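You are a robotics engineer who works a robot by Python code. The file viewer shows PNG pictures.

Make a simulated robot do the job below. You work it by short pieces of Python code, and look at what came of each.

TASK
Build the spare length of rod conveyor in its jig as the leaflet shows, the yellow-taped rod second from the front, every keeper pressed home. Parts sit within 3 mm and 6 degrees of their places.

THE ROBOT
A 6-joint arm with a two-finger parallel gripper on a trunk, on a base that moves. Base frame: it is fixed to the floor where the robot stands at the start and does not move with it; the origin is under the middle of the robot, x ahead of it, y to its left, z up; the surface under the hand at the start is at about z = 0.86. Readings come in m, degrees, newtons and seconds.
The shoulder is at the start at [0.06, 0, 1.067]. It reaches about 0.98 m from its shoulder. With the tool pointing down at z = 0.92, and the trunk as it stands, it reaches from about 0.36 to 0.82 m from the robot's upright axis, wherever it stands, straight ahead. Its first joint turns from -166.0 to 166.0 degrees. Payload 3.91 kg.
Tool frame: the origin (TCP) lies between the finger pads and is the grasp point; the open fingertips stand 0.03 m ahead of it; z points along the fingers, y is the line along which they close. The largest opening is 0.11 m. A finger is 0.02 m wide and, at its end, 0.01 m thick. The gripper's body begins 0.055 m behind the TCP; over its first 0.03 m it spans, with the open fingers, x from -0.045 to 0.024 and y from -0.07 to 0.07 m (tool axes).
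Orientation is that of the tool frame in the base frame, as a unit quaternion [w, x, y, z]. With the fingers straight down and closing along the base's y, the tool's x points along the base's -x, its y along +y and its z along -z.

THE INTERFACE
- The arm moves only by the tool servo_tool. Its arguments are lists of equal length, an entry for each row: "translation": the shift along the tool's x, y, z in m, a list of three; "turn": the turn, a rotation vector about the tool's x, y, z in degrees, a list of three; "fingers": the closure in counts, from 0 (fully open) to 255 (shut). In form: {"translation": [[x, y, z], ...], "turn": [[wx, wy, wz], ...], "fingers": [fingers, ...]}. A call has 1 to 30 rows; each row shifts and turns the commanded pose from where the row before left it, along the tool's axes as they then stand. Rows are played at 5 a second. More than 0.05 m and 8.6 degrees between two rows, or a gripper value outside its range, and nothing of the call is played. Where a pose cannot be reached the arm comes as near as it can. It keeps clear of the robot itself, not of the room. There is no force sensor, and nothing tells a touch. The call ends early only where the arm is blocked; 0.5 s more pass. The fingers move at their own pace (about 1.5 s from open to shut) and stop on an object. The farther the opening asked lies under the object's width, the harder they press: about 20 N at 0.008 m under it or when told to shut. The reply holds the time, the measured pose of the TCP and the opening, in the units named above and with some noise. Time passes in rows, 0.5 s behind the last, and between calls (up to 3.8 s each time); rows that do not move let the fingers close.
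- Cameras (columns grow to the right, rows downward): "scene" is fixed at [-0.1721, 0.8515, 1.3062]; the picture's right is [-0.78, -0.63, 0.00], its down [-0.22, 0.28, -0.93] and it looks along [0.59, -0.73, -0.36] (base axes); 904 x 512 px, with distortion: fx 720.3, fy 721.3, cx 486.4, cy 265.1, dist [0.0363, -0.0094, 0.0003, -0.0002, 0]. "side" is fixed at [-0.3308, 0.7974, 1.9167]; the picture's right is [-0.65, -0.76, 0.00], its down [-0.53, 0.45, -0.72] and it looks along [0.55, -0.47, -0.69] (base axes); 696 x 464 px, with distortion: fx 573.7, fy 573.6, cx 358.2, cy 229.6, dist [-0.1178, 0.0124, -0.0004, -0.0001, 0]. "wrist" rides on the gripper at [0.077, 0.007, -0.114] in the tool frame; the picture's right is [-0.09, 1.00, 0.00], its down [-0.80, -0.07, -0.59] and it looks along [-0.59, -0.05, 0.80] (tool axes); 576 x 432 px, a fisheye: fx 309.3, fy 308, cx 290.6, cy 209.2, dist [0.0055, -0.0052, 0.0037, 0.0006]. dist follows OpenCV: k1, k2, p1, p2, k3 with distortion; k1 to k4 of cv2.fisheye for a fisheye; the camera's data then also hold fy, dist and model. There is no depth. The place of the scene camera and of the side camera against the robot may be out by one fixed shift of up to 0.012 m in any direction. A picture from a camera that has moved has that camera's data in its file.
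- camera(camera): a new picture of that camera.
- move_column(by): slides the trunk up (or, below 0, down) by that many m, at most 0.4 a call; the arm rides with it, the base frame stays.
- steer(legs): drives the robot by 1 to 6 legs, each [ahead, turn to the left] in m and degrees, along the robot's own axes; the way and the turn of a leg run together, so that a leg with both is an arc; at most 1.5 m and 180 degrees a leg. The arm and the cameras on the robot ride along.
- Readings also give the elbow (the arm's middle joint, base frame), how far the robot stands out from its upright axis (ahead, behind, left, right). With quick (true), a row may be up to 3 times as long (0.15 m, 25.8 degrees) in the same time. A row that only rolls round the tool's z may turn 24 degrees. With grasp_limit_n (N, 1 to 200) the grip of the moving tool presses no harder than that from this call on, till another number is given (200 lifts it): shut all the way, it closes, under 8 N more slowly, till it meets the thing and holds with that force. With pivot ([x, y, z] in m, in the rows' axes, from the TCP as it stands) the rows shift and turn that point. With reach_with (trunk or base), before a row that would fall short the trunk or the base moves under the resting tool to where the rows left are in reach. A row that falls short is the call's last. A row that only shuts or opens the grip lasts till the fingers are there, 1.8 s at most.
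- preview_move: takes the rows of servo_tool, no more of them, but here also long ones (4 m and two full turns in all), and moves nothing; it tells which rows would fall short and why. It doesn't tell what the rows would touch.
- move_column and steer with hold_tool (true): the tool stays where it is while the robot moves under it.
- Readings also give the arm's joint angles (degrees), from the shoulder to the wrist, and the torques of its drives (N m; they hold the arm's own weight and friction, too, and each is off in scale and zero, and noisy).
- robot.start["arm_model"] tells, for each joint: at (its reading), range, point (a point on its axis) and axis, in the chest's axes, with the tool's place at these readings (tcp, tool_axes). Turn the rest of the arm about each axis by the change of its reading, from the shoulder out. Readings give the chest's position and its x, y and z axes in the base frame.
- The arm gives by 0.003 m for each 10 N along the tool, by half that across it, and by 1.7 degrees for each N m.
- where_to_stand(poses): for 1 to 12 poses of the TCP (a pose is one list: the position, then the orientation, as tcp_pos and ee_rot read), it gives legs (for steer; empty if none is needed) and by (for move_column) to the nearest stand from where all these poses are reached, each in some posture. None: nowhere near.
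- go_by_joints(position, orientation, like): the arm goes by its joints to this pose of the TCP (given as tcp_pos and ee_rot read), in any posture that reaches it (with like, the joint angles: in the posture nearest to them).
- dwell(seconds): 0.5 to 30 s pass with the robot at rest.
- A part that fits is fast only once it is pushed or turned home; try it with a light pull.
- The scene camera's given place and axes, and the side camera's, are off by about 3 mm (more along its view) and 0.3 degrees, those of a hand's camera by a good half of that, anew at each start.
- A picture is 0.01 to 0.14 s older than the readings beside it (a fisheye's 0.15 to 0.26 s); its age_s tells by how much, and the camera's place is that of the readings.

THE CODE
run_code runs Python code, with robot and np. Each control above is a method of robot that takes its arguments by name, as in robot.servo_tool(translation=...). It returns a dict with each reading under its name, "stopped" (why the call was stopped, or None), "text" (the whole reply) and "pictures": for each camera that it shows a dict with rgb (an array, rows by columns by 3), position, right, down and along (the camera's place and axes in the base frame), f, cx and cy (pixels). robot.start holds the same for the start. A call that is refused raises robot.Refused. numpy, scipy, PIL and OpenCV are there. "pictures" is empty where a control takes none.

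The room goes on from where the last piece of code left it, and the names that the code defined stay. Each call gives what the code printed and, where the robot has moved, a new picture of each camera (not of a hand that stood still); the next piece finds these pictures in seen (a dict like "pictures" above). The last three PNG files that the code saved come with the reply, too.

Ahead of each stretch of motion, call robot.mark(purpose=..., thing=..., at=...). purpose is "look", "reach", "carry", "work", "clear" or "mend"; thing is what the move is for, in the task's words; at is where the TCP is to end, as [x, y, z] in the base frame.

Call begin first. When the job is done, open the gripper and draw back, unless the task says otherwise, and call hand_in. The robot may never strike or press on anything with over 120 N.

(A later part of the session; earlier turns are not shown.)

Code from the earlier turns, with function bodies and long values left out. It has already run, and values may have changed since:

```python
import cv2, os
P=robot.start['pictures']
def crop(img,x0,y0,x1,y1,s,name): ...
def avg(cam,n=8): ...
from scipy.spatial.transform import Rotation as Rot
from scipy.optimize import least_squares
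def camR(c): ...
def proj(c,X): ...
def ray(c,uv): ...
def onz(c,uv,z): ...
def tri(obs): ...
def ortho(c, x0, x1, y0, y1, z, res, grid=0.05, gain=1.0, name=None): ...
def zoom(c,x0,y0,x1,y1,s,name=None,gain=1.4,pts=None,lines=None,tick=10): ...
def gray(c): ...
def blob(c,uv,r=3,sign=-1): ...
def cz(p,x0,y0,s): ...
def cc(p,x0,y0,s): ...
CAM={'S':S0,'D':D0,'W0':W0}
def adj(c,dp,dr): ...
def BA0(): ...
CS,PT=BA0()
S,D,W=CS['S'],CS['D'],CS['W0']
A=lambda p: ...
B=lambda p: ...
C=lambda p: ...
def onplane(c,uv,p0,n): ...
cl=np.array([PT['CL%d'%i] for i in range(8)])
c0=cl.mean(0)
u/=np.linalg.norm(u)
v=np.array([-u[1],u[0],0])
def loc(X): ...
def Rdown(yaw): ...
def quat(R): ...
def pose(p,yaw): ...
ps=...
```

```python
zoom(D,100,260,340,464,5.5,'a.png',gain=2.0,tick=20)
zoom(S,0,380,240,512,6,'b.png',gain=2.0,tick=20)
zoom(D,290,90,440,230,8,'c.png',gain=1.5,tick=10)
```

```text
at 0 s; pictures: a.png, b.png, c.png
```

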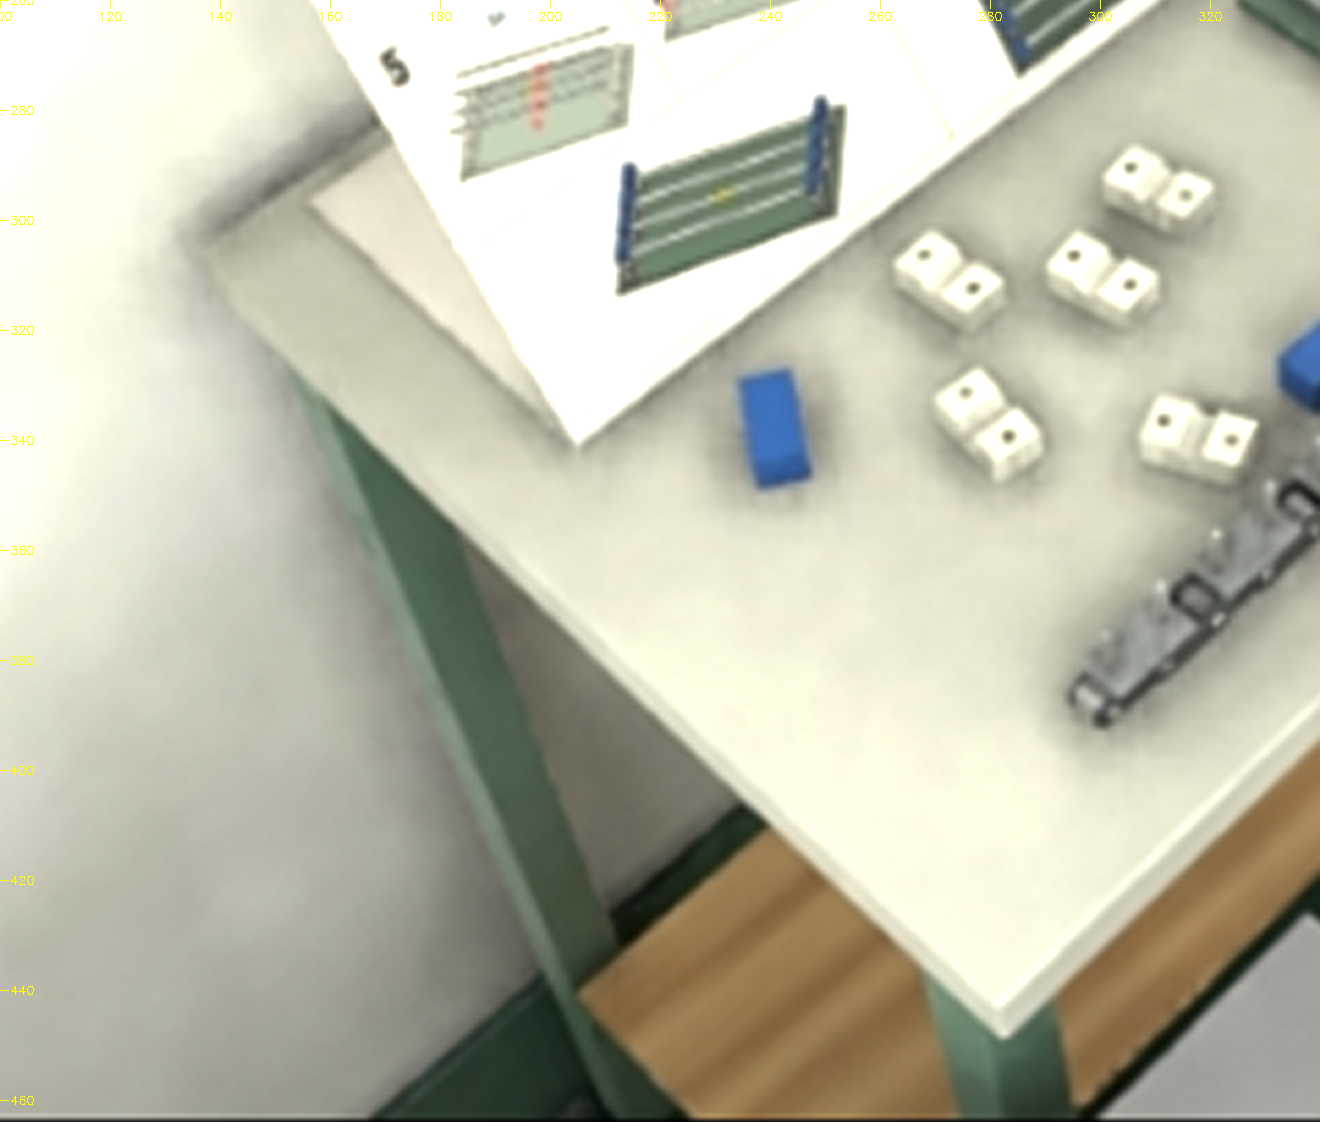

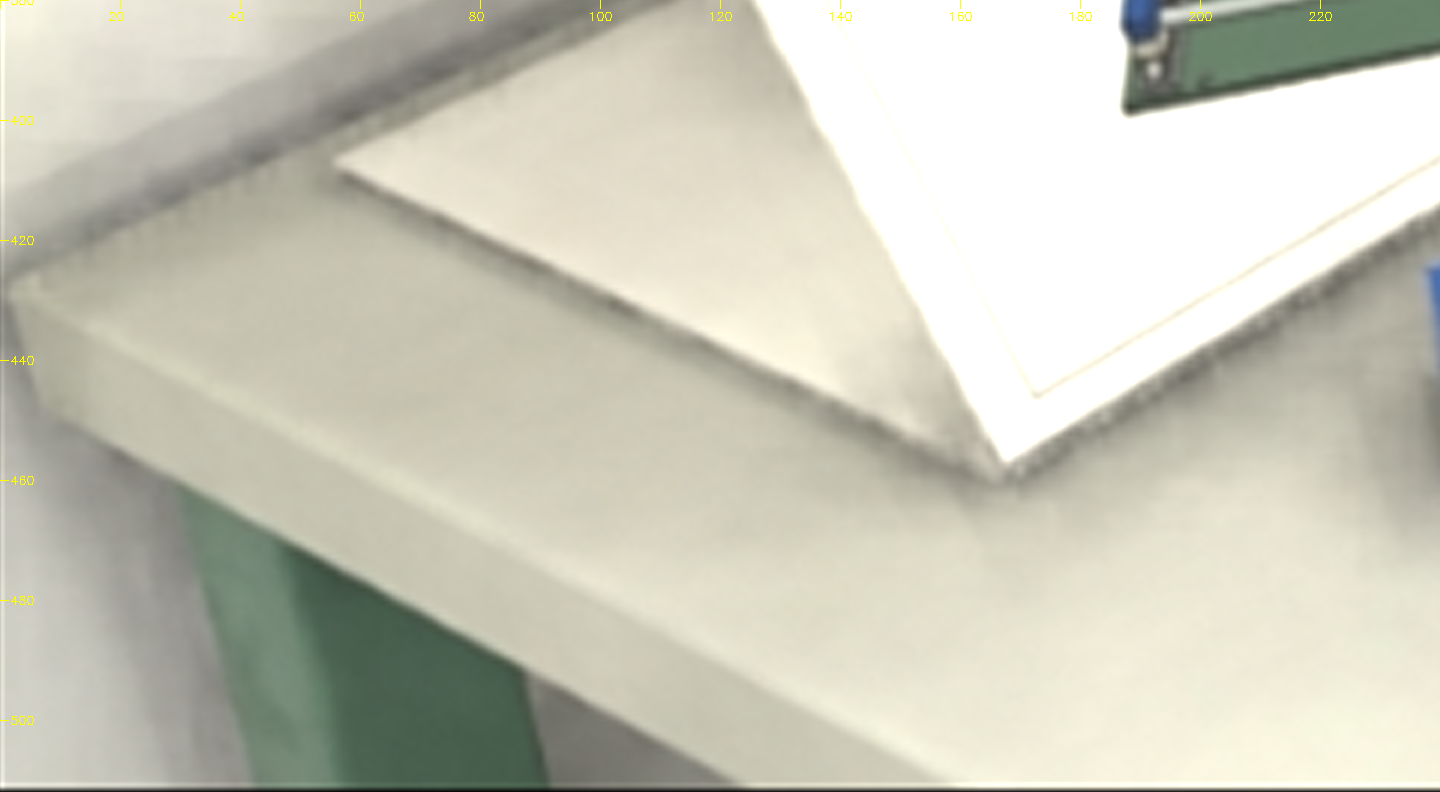

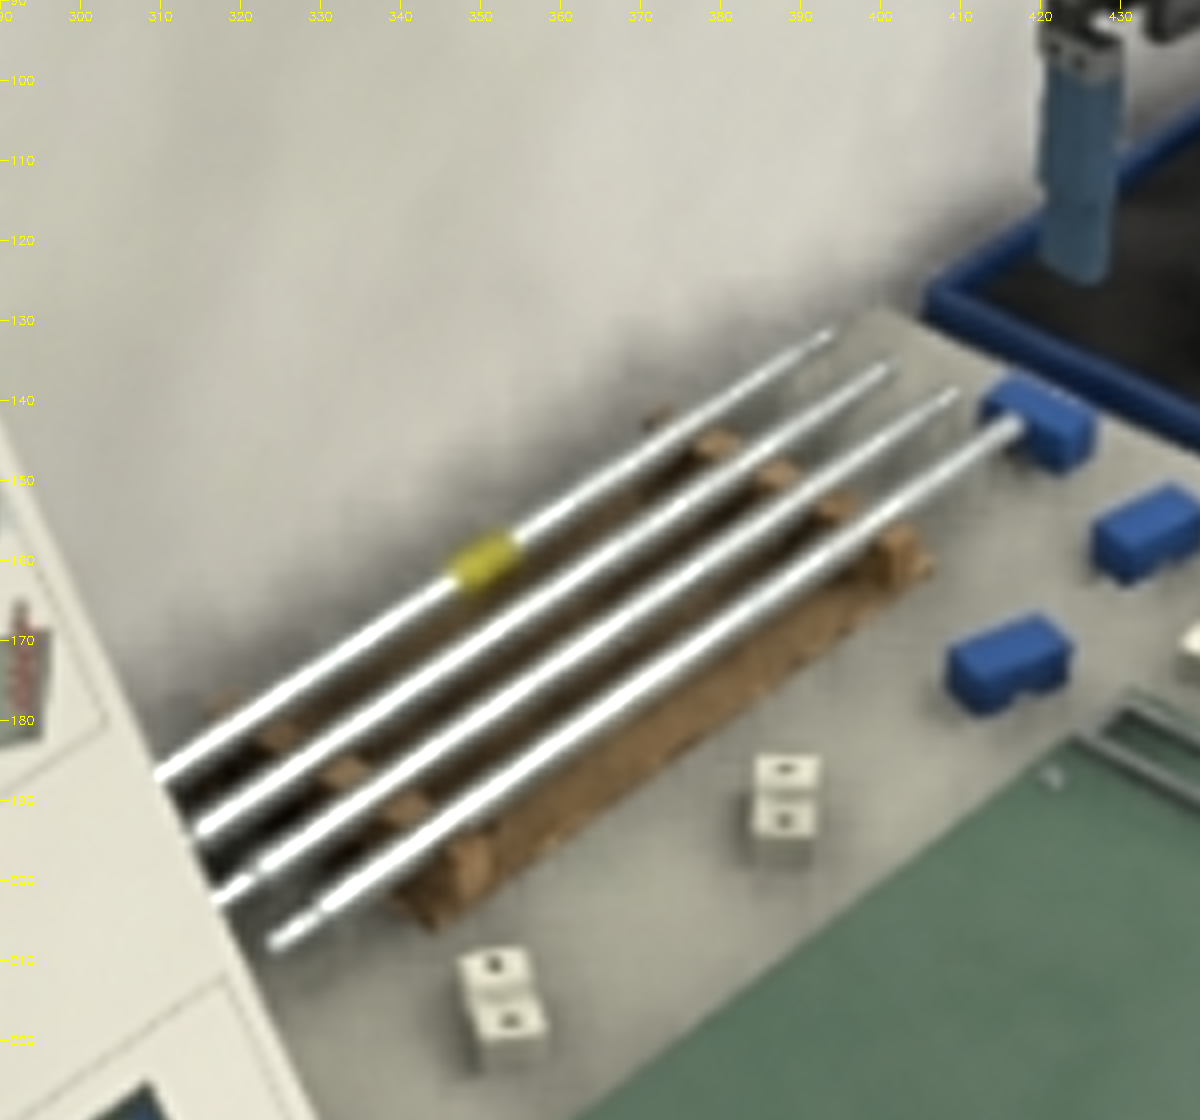

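```python
TH=np.radians(8.1);U=np.array([np.cos(TH),np.sin(TH),0]);V=np.array([-np.sin(TH),np.cos(TH),0]);Z=np.array([0,0,1.])
def uv_(X): return np.array([X@U,X@V,X[2]])
print('back corner',uv_(onz(S,cz((8,287),0,380,6),0.858)),uv_(onz(D,cz((878,307),290,90,8),0.858)))
print('front corner',uv_(onz(D,cz((1003,1010),100,260,5.5),0.858)))
for z in (0,0.07,0.1): print('wall base',z,uv_(onz(D,cz((372,1118),100,260,5.5),z)),uv_(onz(D,cz((745,803),100,260,5.5),z)),'low',uv_(onz(D,cz((575,1100),100,260,5.5),0)))
for n,a,b in [('leaf BL',(167.5,457),(205,341)),('leaf TL',(22,182),(137.5,225)),('leaf TR',(327,120),(286.5,137)),('leaf BR',(418,306.5),(334.5,241))]:
    X,e=tri([(S,a),(D,b)]);print(n,X,uv_(X),e)
X,e=tri([(S,cz((106,174),400,190,5)),(D,cz((484,562),290,90,8)),(W,cz((928,326),0,100,2.6))]);print('tape',X,uv_(X),e)
for a,b,c_ in [((585,78),(1024,425),(571,271)),((521,65),(958,391),(587,308)),((458,56),(893,365),(605,343))]:
    X,e=tri([(S,cz(a,400,190,5)),(D,cz(b,290,90,8)),(W,cz(c_,0,100,2.6))]);print('rod R end',X,uv_(X),e)
X,e=tri([(D,cz((270,946),290,90,8)),(W,cz((1233,148),0,100,2.6))]);print('rod L end',X,uv_(X),e)
X,e=tri([(S,(567.5,113)),(W,cz((215,447),0,100,2.6))]);print('bottle cap',X,uv_(X),e)
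X,e=tri([(S,cz((823,88),400,190,5)),(D,cz((965,105),335,125,8))]);print('bottle foot near',X,uv_(X),e)
ortho(W,0.3,0.72,-0.42,-0.12,0.877,0.0003,grid=0.02,gain=1.5,name='a.png')
ortho(D,0.19,0.47,0.19,0.56,0.877,0.0003,grid=0.02,gain=1.5,name='b.png')
ortho(S,0.19,0.47,0.19,0.56,0.877,0.0003,grid=0.02,gain=1.5,name='c.png')
```

```text
back corner [0.7255 0.5563 0.858 ] [ 0.7248 -0.4421  0.858 ]
front corner [0.2178 0.5541 0.858 ]
wall base 0 [0.8149 0.6486 0.    ] [0.8126 0.3414 0.    ] low [ 0.7305  0.5519 -0.    ]
wall base 0.07 [0.7769 0.6554 0.07  ] [0.7747 0.3594 0.07  ] low [ 0.7305  0.5519 -0.    ]
wall base 0.1 [0.7606 0.6583 0.1   ] [0.7584 0.3671 0.1   ] low [ 0.7305  0.5519 -0.    ]
leaf BL [0.4418 0.575  0.8646] [0.5184 0.507  0.8646] [array([ 0.9, -0. ]), array([-0.4,  0. ])]
leaf TL [0.5893 0.5953 1.1234] [0.6673 0.5063 1.1234] [array([1.1, 0. ]), array([-0.4,  0. ])]
leaf TR [0.6475 0.1818 1.122 ] [0.6666 0.0887 1.122 ] [array([-0.3, -0.1]), array([0.2, 0. ])]
leaf BR [0.5055 0.1559 0.861 ] [0.5225 0.0831 0.861 ] [array([0., 0.]), array([-0., -0.])]
tape [ 0.7207 -0.0763  0.8865] [ 0.7028 -0.1771  0.8865] [array([-0.2, -0.4]), array([-0.2, -0.1]), array([-0.4, -0.7])]
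rod R end [ 0.6593 -0.2953  0.8837] [ 0.6111 -0.3852  0.8837] [array([0.3, 0. ]), array([-0.5, -0.3]), array([-0.4, -0.7])]
rod R end [ 0.6893 -0.2907  0.8848] [ 0.6414 -0.385   0.8848] [array([0.1, 0.1]), array([-0.1, -0.1]), array([ 0. , -0.1])]
rod R end [ 0.7188 -0.2849  0.8846] [ 0.6715 -0.3834  0.8846] [array([-0.3,  0.2]), array([ 0.2, -0.2]), array([ 0.1, -0.3])]
rod L end [0.6016 0.1156 0.8866] [0.6119 0.0297 0.8866] [array([-0.1, -0.1]), array([-0. , -0.1])]
bottle cap [ 0.6462 -0.4614  1.049 ] [ 0.5748 -0.5478  1.049 ] [array([2.7, 0.8]), array([2.7, 3.4])]
bottle foot near [ 0.639  -0.4489  0.8466] [ 0.5694 -0.5345  0.8466] [array([1.7, 0.5]), array([-1.1, -0.5])]
at 0 s; pictures: a.png, b.png, c.png
```

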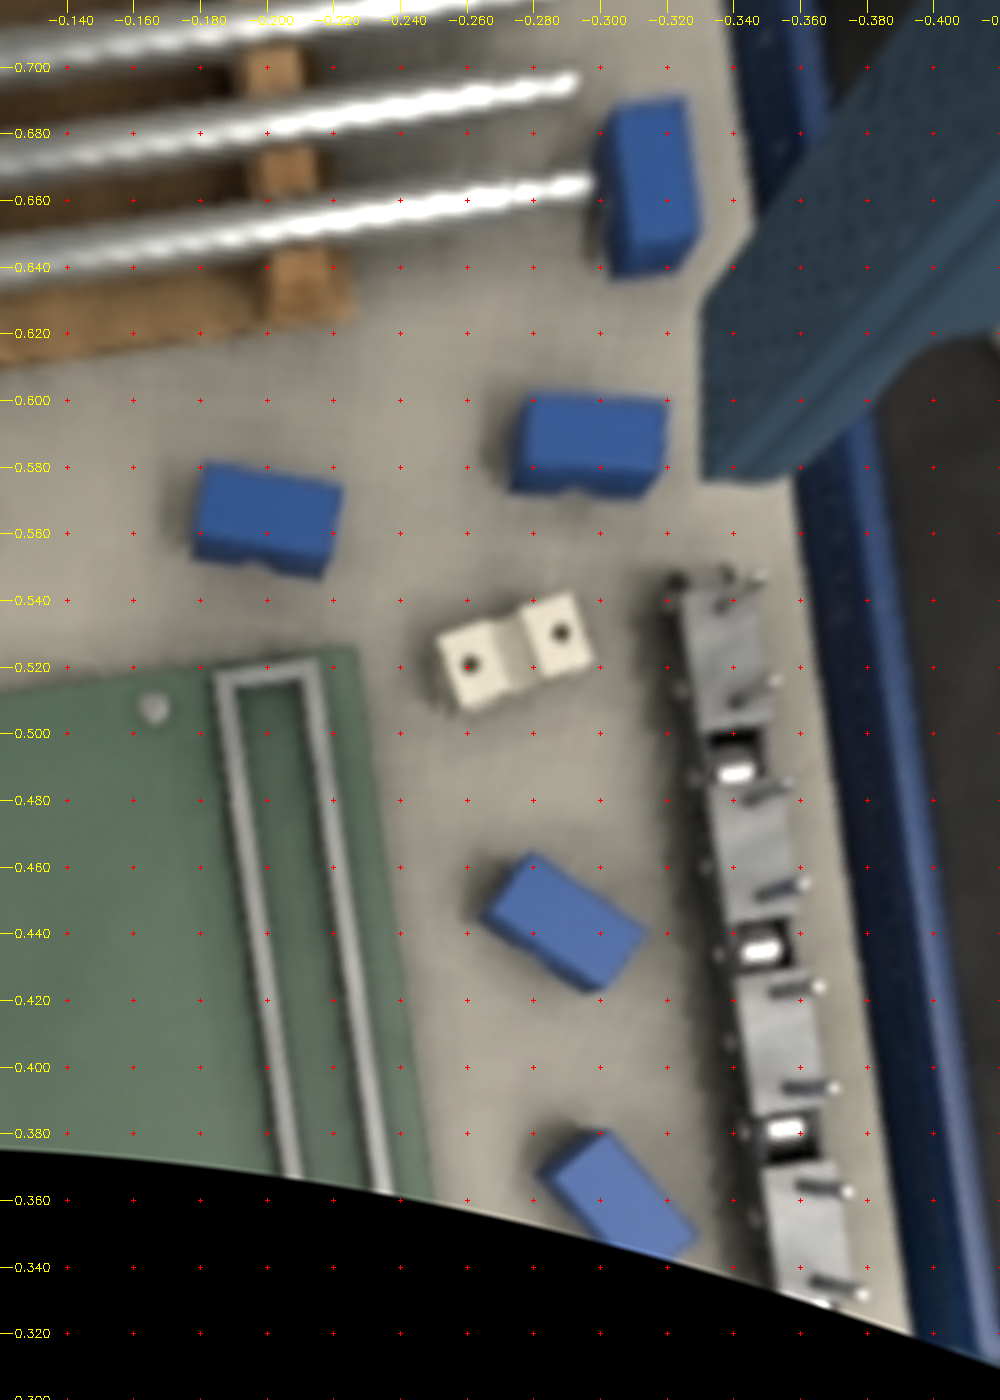

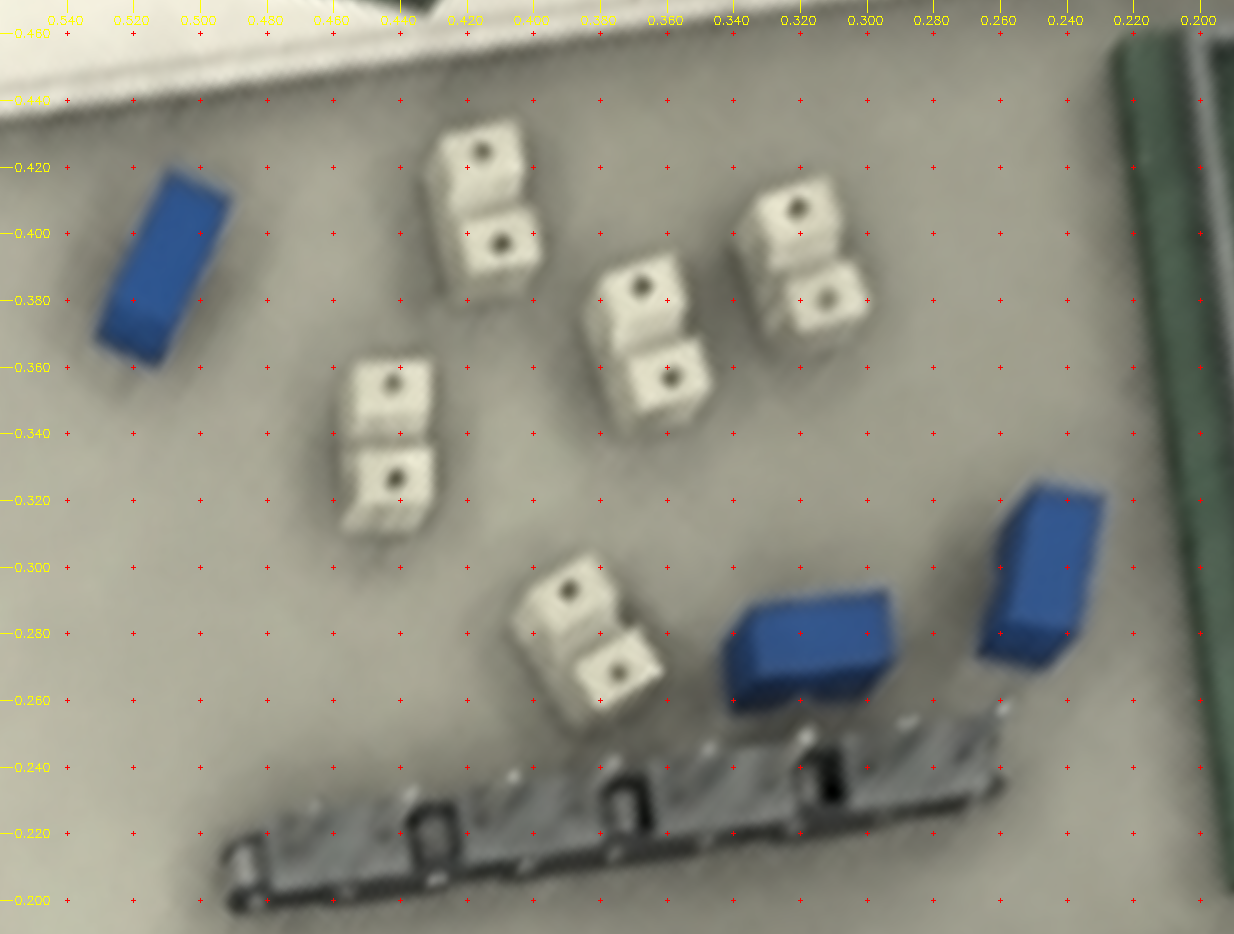

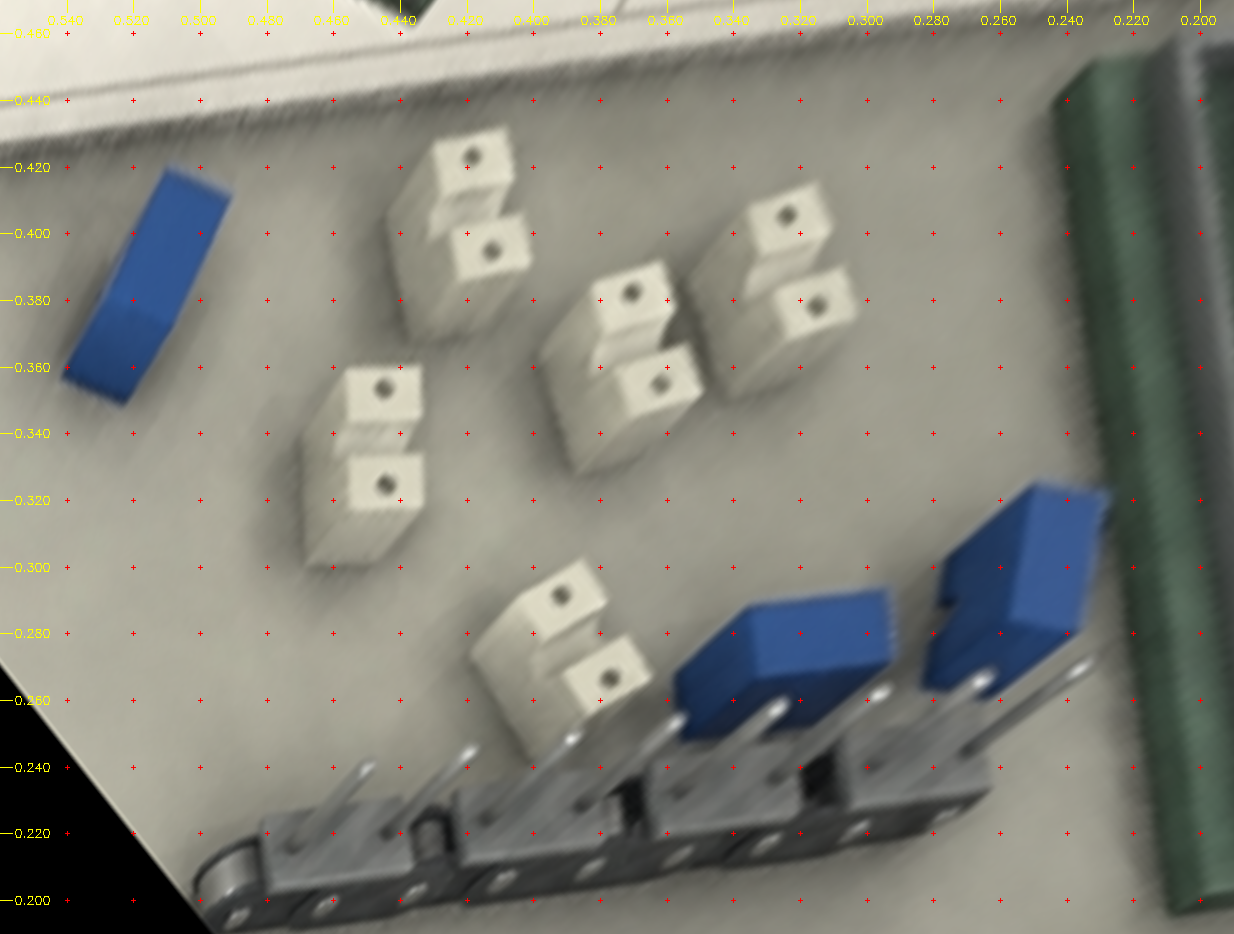

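```python
AM=robot.start['arm_model']
JI=[0,1,3,4,5,6]
def fk(q6):
    R=np.eye(3);t=np.zeros(3)
    for i,q in zip(JI,q6):
        ax=np.array(AM['axis'][i]);ax/=np.linalg.norm(ax);p=np.array(AM['point'][i])
        Ri=Rot.from_rotvec(ax*np.radians(q-AM['at'][i])).as_matrix()
        t=R@(p-Ri@p)+t;R=R@Ri
    return R@np.array(AM['tcp'])+t,R@np.array(AM['tool_axes']).T
def ik(p,R,chest,q0=None):
    pl=np.asarray(p)-chest
    if q0 is None:
        a=-np.degrees(np.arctan2(pl[1],pl[0]-0.06));yaw=np.degrees(np.arctan2(-R[1,0],-R[0,0]))
        q0=[a,10,100,0,70,np.clip(-a-yaw,-170,170)]
    def f(q):
        x,M=fk(q);return np.r_[(x-pl)*1000,np.degrees(Rot.from_matrix(M.T@R).as_rotvec())*3]
    s=least_squares(f,q0);return s.x,np.sqrt(2*s.cost)
def Rtilt(yaw,tilt): return Rot.from_rotvec(-V*np.radians(tilt)).as_matrix()@Rdown(yaw)
T=[('chL',(0.229,0.373,0.899),Rdown(98)),('chL-',(0.229,0.373,0.899),Rdown(-82)),('LF',(0.256,0.157,0.918),Rdown(8)),('RF',(0.31,-0.229,0.918),Rdown(8)),('rodF',(0.283,-0.034,0.922),Rdown(98)),('rodF-',(0.283,-0.034,0.922),Rdown(-82)),('rodY',(0.707,-0.078,0.905),Rtilt(98,35)),('rodY-',(0.707,-0.078,0.905),Rtilt(-82,35)),('kfar',(0.668,-0.316,0.895),Rdown(5)),('kfar^',(0.668,-0.316,0.96),Rdown(5)),('kL',(0.40,0.51,0.895),Rdown(-20))]
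for b,dz in [(0,-0.17),(0.05,-0.1),(0.06,-0.08),(0.08,0)]:
    print(b,dz)
    for n,p,R in T:
        q,e=ik(p,R,np.array([-b,0,1.0665+dz]));print('  ',n,np.round(q,0),round(e,1))
print(tri([(S,(617,368)),(D,(422,318))]))
zoom(D,400,250,600,464,5,'a.png',tick=20)
```

```text
0 -0.17
   chL [-66.   7. 119.   0.  54. -32.] 0.0
   chL- [-66.   7. 119.   0.  54. 148.] 0.0
   LF [-39. -17. 140.   0.  57.  31.] 0.0
   RF [ 42.  -4. 128.   0.  56. -50.] 0.0
   rodF [   9.  -22.  142.    0.   59. -107.] 0.0
   rodF- [  9. -22. 142.   0.  59.  73.] 0.0
   rodY [  10.   26.   97.   24.   26. -127.] 0.0
   rodY- [10. 26. 97. 24. 26. 53.] 0.0
   kfar [ 27.  46.  56.   0.  77. -32.] 0.0
   kfar^ [ 27.  46.  47.   0.  87. -32.] 0.0
   kL [-56.  34.  78.   0.  68.  76.] 0.0
0.05 -0.1
   chL [-60.  16. 120.   0.  45. -38.] 0.0
   chL- [-60.  16. 120.   0.  45. 142.] 0.0
   LF [-33.  -4. 141.   0.  43.  25.] 0.0
   RF [ 37.   7. 128.  -0.  45. -45.] 0.0
   rodF [   7.   -7.  143.    0.   44. -105.] 0.0
   rodF- [  7.  -7. 143.   0.  44.  75.] 0.0
   rodY [   9.   37.   90.   28.   22. -130.] 0.0
   rodY- [ 9. 37. 90. 28. 22. 50.] 0.0
   kfar [ 26.  58.  44.   0.  77. -31.] 0.0
   kfar^ [ 26.  58.  35.   0.  87. -31.] 0.0
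   kL [-53.  42.  75.   0.  62.  73.] 0.0
0.06 -0.08
   chL [-58.  18. 120.   0.  42. -40.] 0.0
   chL- [-58.  18. 120.   0.  42. 140.] 0.0
   LF [-32.   0. 141.   0.  39.  24.] 0.0
   RF [ 36.  11. 128.  -0.  42. -44.] 0.0
   rodF [   7.   -3.  143.    0.   40. -105.] 0.0
   rodF- [  7.  -3. 143.   0.  40.  75.] 0.0
   rodY [   9.   40.   89.   29.   21. -131.] 0.0
   rodY- [ 9. 40. 89. 29. 21. 49.] 0.0
   kfar [ 25.  62.  41.   0.  77. -30.] 0.0
   kfar^ [ 25.  61.  33.   0.  87. -30.] 0.0
   kL [-52.  44.  75.   0.  61.  72.] 0.0
0.08 0
   chL [-56.  28. 120.   0.  31. -42.] 0.0
   chL- [-56.  28. 120.   0.  31. 138.] 0.0
   LF [-30.  14. 142.   0.  24.  22.] 0.0
   RF [ 35.  22. 128.  -0.  30. -43.] 0.0
   rodF [   6.   12.  144.    0.   24. -104.] 0.0
   rodF- [  6.  12. 144.   0.  24.  76.] 0.0
   rodY [   9.   49.   85.   39.   16. -141.] 0.0
   rodY- [ 9. 49. 85. 39. 16. 39.] 0.0
   kfar [ 25.  71.  34.   0.  75. -30.] 0.0
   kfar^ [ 25.  68.  30.   0.  82. -30.] 0.0
   kL [-51.  52.  74.   0.  54.  71.] 0.0
(array([0.1683, 0.1723, 0.8836]), [array([-1.1, -0.4]), array([0.5, 0.3])])
at 0 s; pictures: a.png
```

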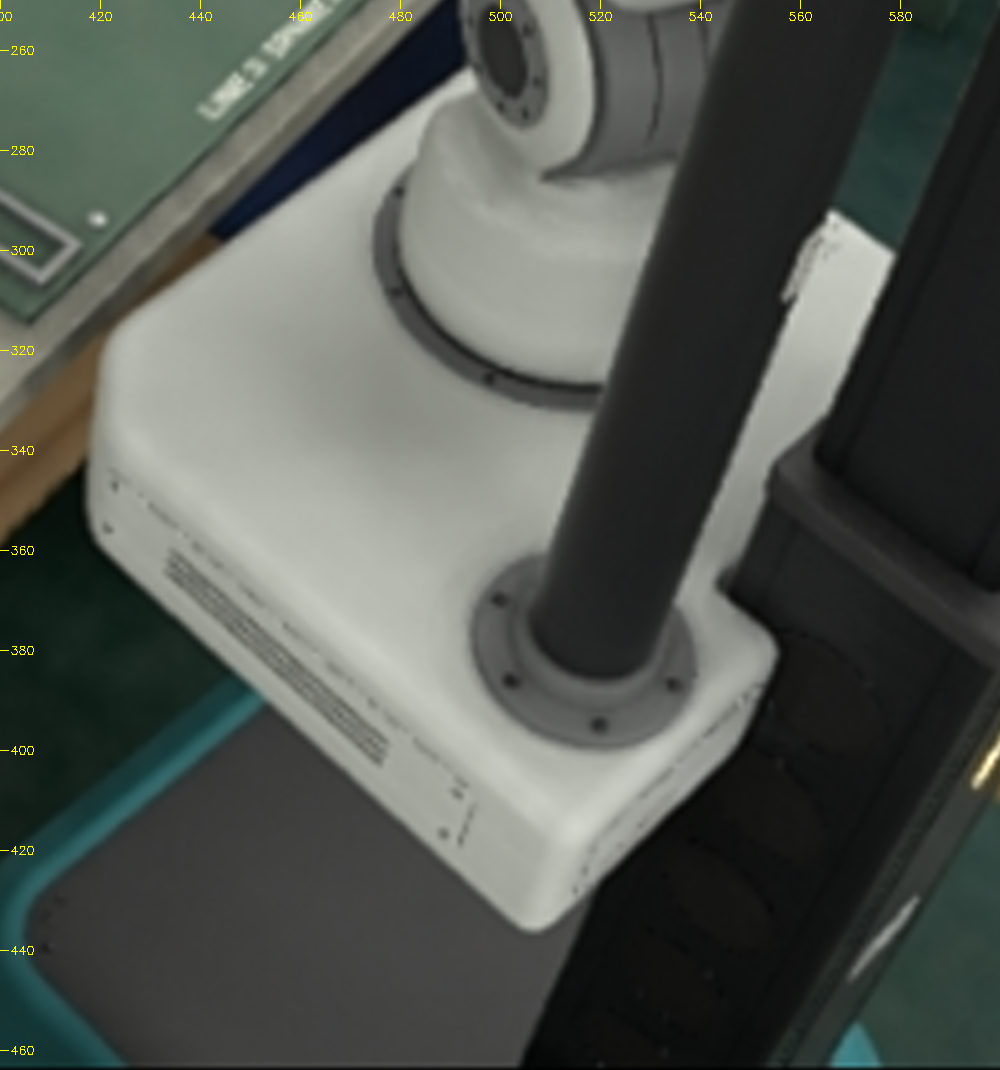

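```python
for i in range(4):
    r=robot.camera(camera='wrist');p=r['pictures']['wrist'];print(r.keys(),p['position'],p['right'],p['down'],p['along'])
print(open('now.json').read()[:1500]);print(os.listdir('pics'))
import inspect
print([m for m in dir(robot) if not m.startswith('_')])
```

```text
dict_keys(['stopped', 'text', 'taken', 'pictures']) [ 0.3893 -0.1572  1.2782] [ 0.0882  0.9961 -0.0002] [ 0.8011 -0.0708  0.5942] [ 0.5919 -0.0526 -0.8042]
dict_keys(['stopped', 'text', 'taken', 'pictures']) [ 0.3893 -0.1572  1.2782] [ 0.0882  0.9961 -0.0002] [ 0.8011 -0.0708  0.5942] [ 0.5919 -0.0526 -0.8042]
dict_keys(['stopped', 'text', 'taken', 'pictures']) [ 0.3893 -0.1572  1.2782] [ 0.0882  0.9961 -0.0002] [ 0.8011 -0.0708  0.5942] [ 0.5919 -0.0526 -0.8042]
dict_keys(['stopped', 'text', 'taken', 'pictures']) [ 0.3893 -0.1572  1.2782] [ 0.0882  0.9961 -0.0002] [ 0.8011 -0.0708  0.5942] [ 0.5919 -0.0526 -0.8042]
{"scene": "pics/028_scene", "wrist": "pics/028_wrist", "side": "pics/028_side"}
['024_wrist.json', '001_scene.png', '012_side.png', '014_side.png', '029_wrist.png', '032_wrist.json', '011_side.png', '010_side.png', '009_scene.png', '020_wrist.png', '000_scene.png', '028_side.png', '006_scene.png', '009_scene.json', '002_scene.png', '007_scene.png', '015_side.png', '017_side.png', '015_side.json', '021_wrist.json', '000_wrist.json', '000_scene.json', '018_wrist.json', '001_wrist.json', '029_wrist.json', '025_wrist.json', '013_side.json', '032_wrist.png', '001_side.png', '001_side.json', '005_scene.png', '001_wrist.png', '016_side.json', '010_side.json', '005_scene.json', '003_scene.json', '022_wrist.json', '003_scene.png', '000_wrist.png', '031_wrist.png', '028_side.json', '019_wrist.png', '025_wrist.png', '023_wrist.json', '028_scene.json', '023_wrist.png', '006_scene.json',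 '028_scene.png', '016_side.png', '030_wrist.json', '020_wrist.json', '026_wrist.json', '007_scene.json', '026_wrist.png', '022_wrist.png', '028_wrist.json', '008_scene.png', '021_wrist.png', '019_wrist.json', '028_wrist.png', '017_side.json', '014_side.json', '012_side.json', '031_wrist.json', '004_scene.json', '011_side.json', '002_scene.json', '024_wrist.png', '000_side.json', '004_scene.png', '030_wrist.png', '018_wrist.png', '008_scene.json', '013_side.png', '001_scene.json', '000_side.png']
['Refused', 'start']
at 0 s; pictures: none, as the robot has not moved
```

```python
from scipy.spatial.transform import Slerp
def q2R(q): return Rot.from_quat([q[1],q[2],q[3],q[0]]).as_matrix()
LOG=[]
MR=camR(P['wrist'])@q2R([0,0,1,0])   # camera axes in tool frame (first guess)
MP=np.array([0.077,0.007,-0.114])
def toolpose(c):
    R=camR(c).T@MR; return np.asarray(c['position'])-R@MP,R
def yawof(R): return np.degrees(np.arctan2(-R[1,0],-R[0,0]))
def tiltof(R): return np.degrees([R[0,2],R[1,2]])
def state(r=None,show=True):
    c=robot.camera(camera='wrist')['pictures']['wrist'];p,R=toolpose(c)
    if r is not None:
        LOG.append((r,{k:v for k,v in c.items() if k!='rgb'}))
        if show: print('t',r['clock'],'stopped',r['stopped'],'tcp',r['tcp_pos'],'gap',r['finger_gap'],'\n  q',r['joint angles'],'tau',r['joint torques'],'chest',r['chest position'])
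    if show: print('  cam-derived',p,'yaw %.2f'%yawof(R),'tilt',np.round(tiltof(R),2))
    return p,R
robot.mark(purpose='reach',thing='right chain',at=[0.436,-0.350,0.899])
r=robot.steer(legs=[[-0.05,0]]);print(r['text']);state(r)
r=robot.move_column(by=-0.12);print(r['text']);state(r)
```

```text
clock: 2.8
tcp_pos: [0.4414, -0.1642, 1.1633]
ee_rot: [-0.001, 0.0, 1.0, 0.0]
finger_gap: 0.11
joint angles: [21.9, 5.9, 0.0, 104.2, 0.0, 69.9, -21.9]
joint torques: [0.12, -9.09, 0.22, -11.72, 0.1, 0.26, -0.6]
elbow: [0.1066, -0.0281, 1.4611]
trunk travel left (down, up): [-0.492, 0.118]
robot x, y, heading: [-0.0297, -0.002, 0.1]
stands out: [0.518, 0.26, 0.263, 0.263]
chest position: [-0.0271, 0.0001, 1.0669]
chest axes: [[1.0, 0.0, -0.0001], [0.0, 1.0, 0.0], [0.0001, 0.0, 1.0]]
stopped in leg 1: the robot was blocked (the scanner: something stands in the base's way); the commanded pose is now the measured one
t 2.8 stopped stopped in leg 1: the robot was blocked (the scanner: something stands in the base's way); the commanded pose is now the measured one tcp [0.4414, -0.1642, 1.1633] gap 0.11 
  q [21.9, 5.9, 0.0, 104.2, 0.0, 69.9, -21.9] tau [0.12, -9.09, 0.22, -11.72, 0.1, 0.26, -0.6] chest [-0.0271, 0.0001, 1.0669]
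  cam-derived [ 0.4407 -0.1645  1.1641] yaw 0.00 tilt [0.02 0.01]
clock: 4.8
tcp_pos: [0.4409, -0.1642, 1.0453]
ee_rot: [0.0, 0.0, 1.0, 0.0]
finger_gap: 0.11
joint angles: [21.9, 5.9, 0.0, 104.2, 0.0, 69.9, -21.9]
joint torques: [-0.29, -8.62, 0.15, -11.17, 0.11, 0.19, -0.58]
elbow: [0.103, -0.0294, 1.3435]
trunk travel left (down, up): [-0.372, 0.238]
robot x, y, heading: [-0.0298, -0.002, 0.1]
stands out: [0.518, 0.26, 0.263, 0.263]
chest position: [-0.0264, 0.0, 0.9473]
chest axes: [[1.0, 0.0, -0.0001], [0.0, 1.0, 0.0], [0.0001, 0.0, 1.0]]
t 4.8 stopped None tcp [0.4409, -0.1642, 1.0453] gap 0.11 
  q [21.9, 5.9, 0.0, 104.2, 0.0, 69.9, -21.9] tau [-0.29, -8.62, 0.15, -11.17, 0.11, 0.19, -0.58] chest [-0.0264, 0.0, 0.9473]
  cam-derived [ 0.4404 -0.1648  1.0448] yaw -0.02 tilt [ 0.08 -0.05]
at 5 s; pictures: scene, wrist, side
```

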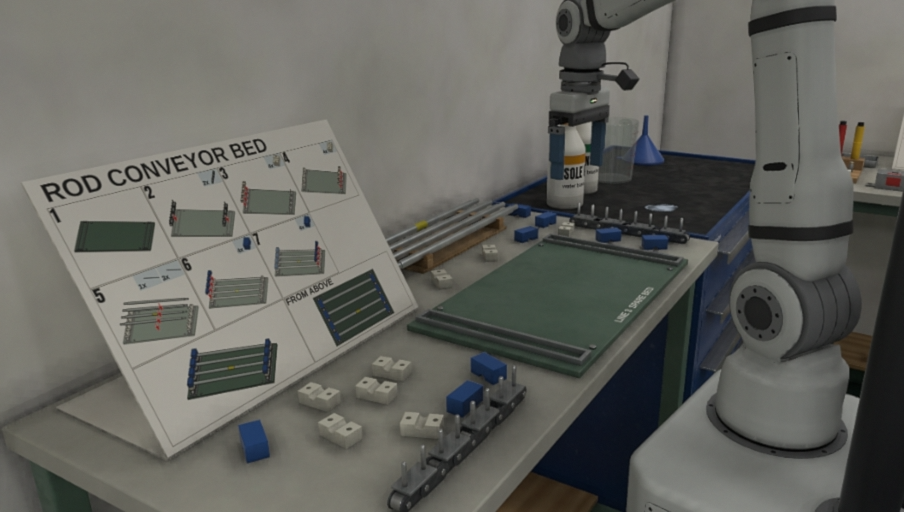

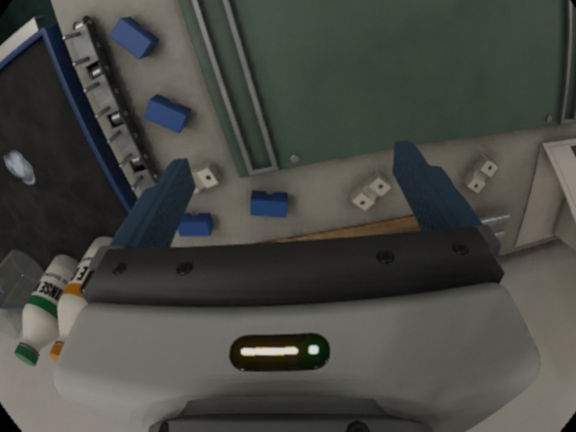

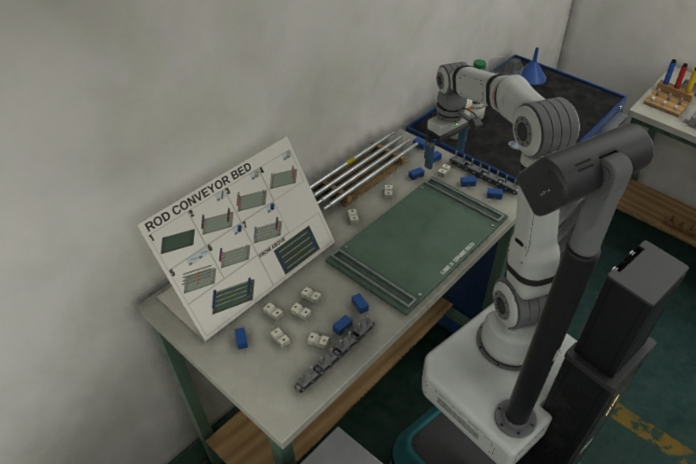

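```python
W1=avg('wrist');CAM['W1']=W1
def cnt(gap): return int(np.clip(round(255*(1-gap/0.11)),0,255))
def rows_from(poses,p0,R0):
    tr=[];tu=[]
    for p,R in poses:
        tr.append([float(x) for x in R0.T@(p-p0)]);tu.append([float(x) for x in np.degrees(Rot.from_matrix(R0.T@R).as_rotvec())]);p0,R0=p,R
    return tr,tu
def prev(poses):
    p0,R0=state(show=False)
    tr,tu=rows_from([(np.array(p,float),R) for p,R in poses],p0,R0)
    print(robot.preview_move(translation=tr,turn=tu,fingers=[0]*len(tr))['text'])
prev([((0.256,0.157,0.96),Rdown(8)),((0.256,0.157,0.915),Rdown(8))])
prev([((0.283,-0.034,0.96),Rdown(-82)),((0.283,-0.034,0.918),Rdown(-82))])
prev([((0.283,-0.034,0.96),Rdown(98)),((0.283,-0.034,0.918),Rdown(98))])
prev([((0.668,-0.316,0.96),Rdown(5)),((0.668,-0.316,0.89),Rdown(5))])
for n,p,R in T:
    q,e=ik(p,R,np.array([-0.0264,0,0.947]));print('  ',n,np.round(q,0),round(e,1))
```

```text
every row is in reach
every row is in reach
every row is in reach
every row is in reach
   chL [-62.  13. 120.   0.  47. -36.] 0.0
   chL- [-62.  13. 120.   0.  47. 144.] 0.0
   LF [-35.  -9. 142.   0.  47.  27.] 0.0
   RF [ 40.   3. 129.  -0.  48. -48.] 0.0
   rodF [   8.  -12.  144.    0.   48. -106.] 0.0
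   rodF- [  8. -12. 144.   0.  48.  74.] 0.0
   rodY [  10.   32.   94.   28.   22. -131.] 0.0
   rodY- [10. 32. 94. 28. 22. 49.] 0.0
   kfar [ 26.  53.  52.   0.  75. -31.] 0.0
   kfar^ [ 26.  52.  44.   0.  84. -31.] 0.0
   kL [-54.  39.  78.   0.  63.  74.] 0.0
at 5 s; pictures: scene, wrist, side
```

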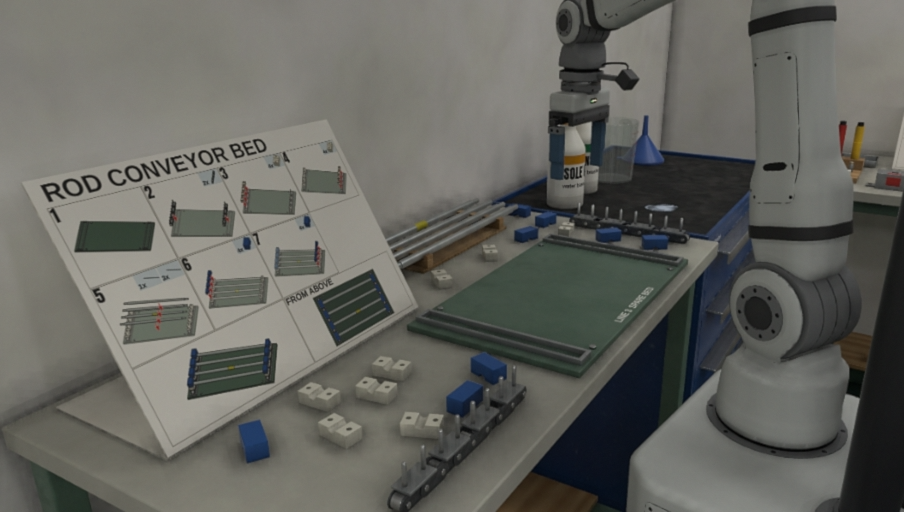

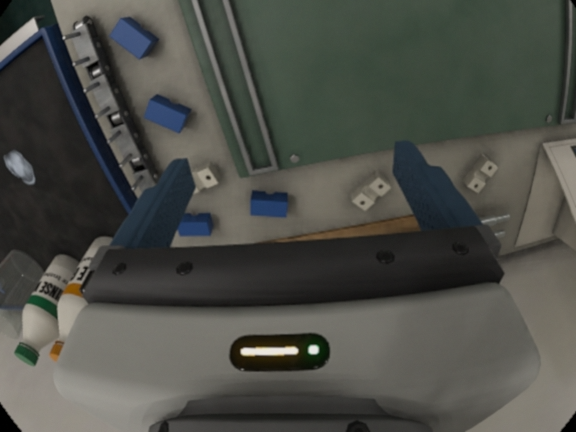

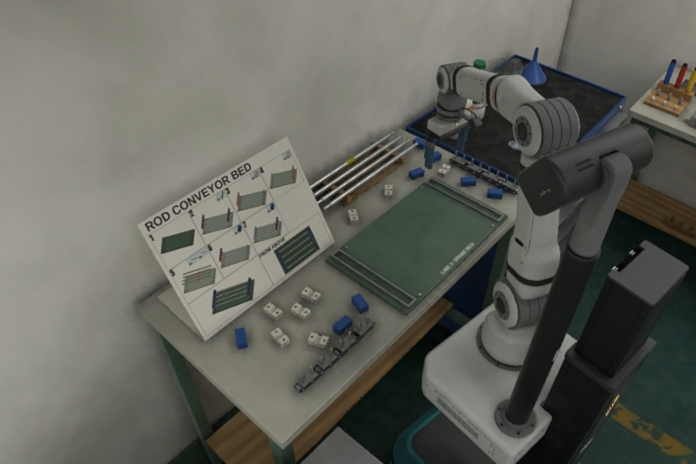

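```python
G={'f':0}
def plan(p0,R0,wps,rad=0.03,vmax=0.044,wmax=8.0,ramp=2.5,rampend=3.0):
    Ps=[np.array(p0,float)]+[np.array(w[0],float) for w in wps];Rs=[R0]+[w[1] for w in wps]
    n=len(Ps);sl=Slerp(np.arange(n),Rot.from_matrix(np.array(Rs)))
    L=[np.linalg.norm(Ps[i+1]-Ps[i])+1e-9 for i in range(n-1)]
    pts=[];ss=[]
    def lin(s):
        i=min(int(s),n-2);return Ps[i]+(Ps[i+1]-Ps[i])*(s-i)
    cur=0.
    for i in range(1,n):
        if i<n-1:
            a=min(rad/L[i-1],0.5);b=min(rad/L[i],0.5)
        else: a=0
        for s in np.linspace(cur,i-a,60): pts.append(lin(s));ss.append(s)
        if i<n-1:
            A_,B_,C_=lin(i-a),Ps[i],lin(i+b)
            for t in np.linspace(0,1,30):
                pts.append((1-t)**2*A_+2*t*(1-t)*B_+t*t*C_);ss.append((1-t)**2*(i-a)+2*t*(1-t)*i+t*t*(i+b))
            cur=i+b
    pts=np.array(pts);ss=np.clip(np.array(ss),0,n-1);rr=sl(ss)
    dp=np.linalg.norm(np.diff(pts,axis=0),axis=1);da=np.degrees((rr[:-1].inv()*rr[1:]).magnitude())
    cum=np.r_[0,np.cumsum(np.maximum(dp/vmax,da/wmax)+1e-9)];Tt=cum[-1]
    N=2
    while True:
        t=np.arange(N)+0.5;w=np.minimum(1,np.minimum(t/ramp,(N-t)/rampend))
        if w.sum()>=Tt: break
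        N+=1
    c=np.cumsum(w)/w.sum()*Tt
    out=[]
    for x in c:
        s=np.interp(x,cum,ss);out.append((np.array([np.interp(x,cum,pts[:,k]) for k in range(3)]),sl([s]).as_matrix()[0]))
    return out
def play(poses,fing,p0,R0,show=True,**kw):
    tr,tu=rows_from(poses,p0,R0);r=None
    if np.isscalar(fing): fing=[fing]*len(tr)
    fing=[int(f) for f in fing]
    k=int(np.ceil(len(tr)/30));m=int(np.ceil(len(tr)/k))
    for i in range(0,len(tr),m):
        r=robot.servo_tool(translation=tr[i:i+m],turn=tu[i:i+m],fingers=fing[i:i+m],**kw)
        if r['stopped']: break
    G['f']=fing[-1];G['cmd']=poses[-1];G['r']=r
    p,R=state(r,show)
    if show: print('  rows',len(tr),'err mm',np.round((p-poses[-1][0])*1000,2),'deg',np.round(np.degrees(Rot.from_matrix(R@poses[-1][1].T).as_rotvec()),2))
    return r
def go(wps,f=None,sync=True,fat=0.0,kw={},**pk):
    p0,R0=state(show=False) if sync else G['cmd']
    poses=plan(p0,R0,wps,**pk)
    if f is None: f=G['f']
    fing=[G['f'] if i<fat*len(poses) else f for i in range(len(poses))]
    return play(poses,fing,p0,R0,**kw)
def grip(f,**kw):
    r=robot.servo_tool(translation=[[0,0,0]],turn=[[0,0,0]],fingers=[int(f)],**kw);G['f']=int(f);G['r']=r;state(r);return r
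robot.mark(purpose='reach',thing='right chain',at=[0.436,-0.350,0.899])
go([((0.436,-0.350,0.975),Rdown(8.1))],f=cnt(0.036))
W2=avg('wrist');CAM['W2']=W2
zoom(W2,130,0,450,260,4.5,'a.png',tick=20)
```

```text
t 6.9 stopped None tcp [0.4358, -0.3499, 0.9736] gap 0.0359 
  q [41.1, 21.8, 0.0, 94.0, 0.1, 64.3, -49.3] tau [-0.2, -14.15, 0.11, -11.0, -0.05, 0.16, -0.55] chest [-0.0264, 0.0, 0.9474]
  cam-derived [ 0.4339 -0.3506  0.9731] yaw 8.24 tilt [0.15 0.06]
  rows 8 err mm [-2.09 -0.57 -1.89] deg [ 0.06 -0.15  0.14]
at 7 s; pictures: scene, wrist, side, a.png
```

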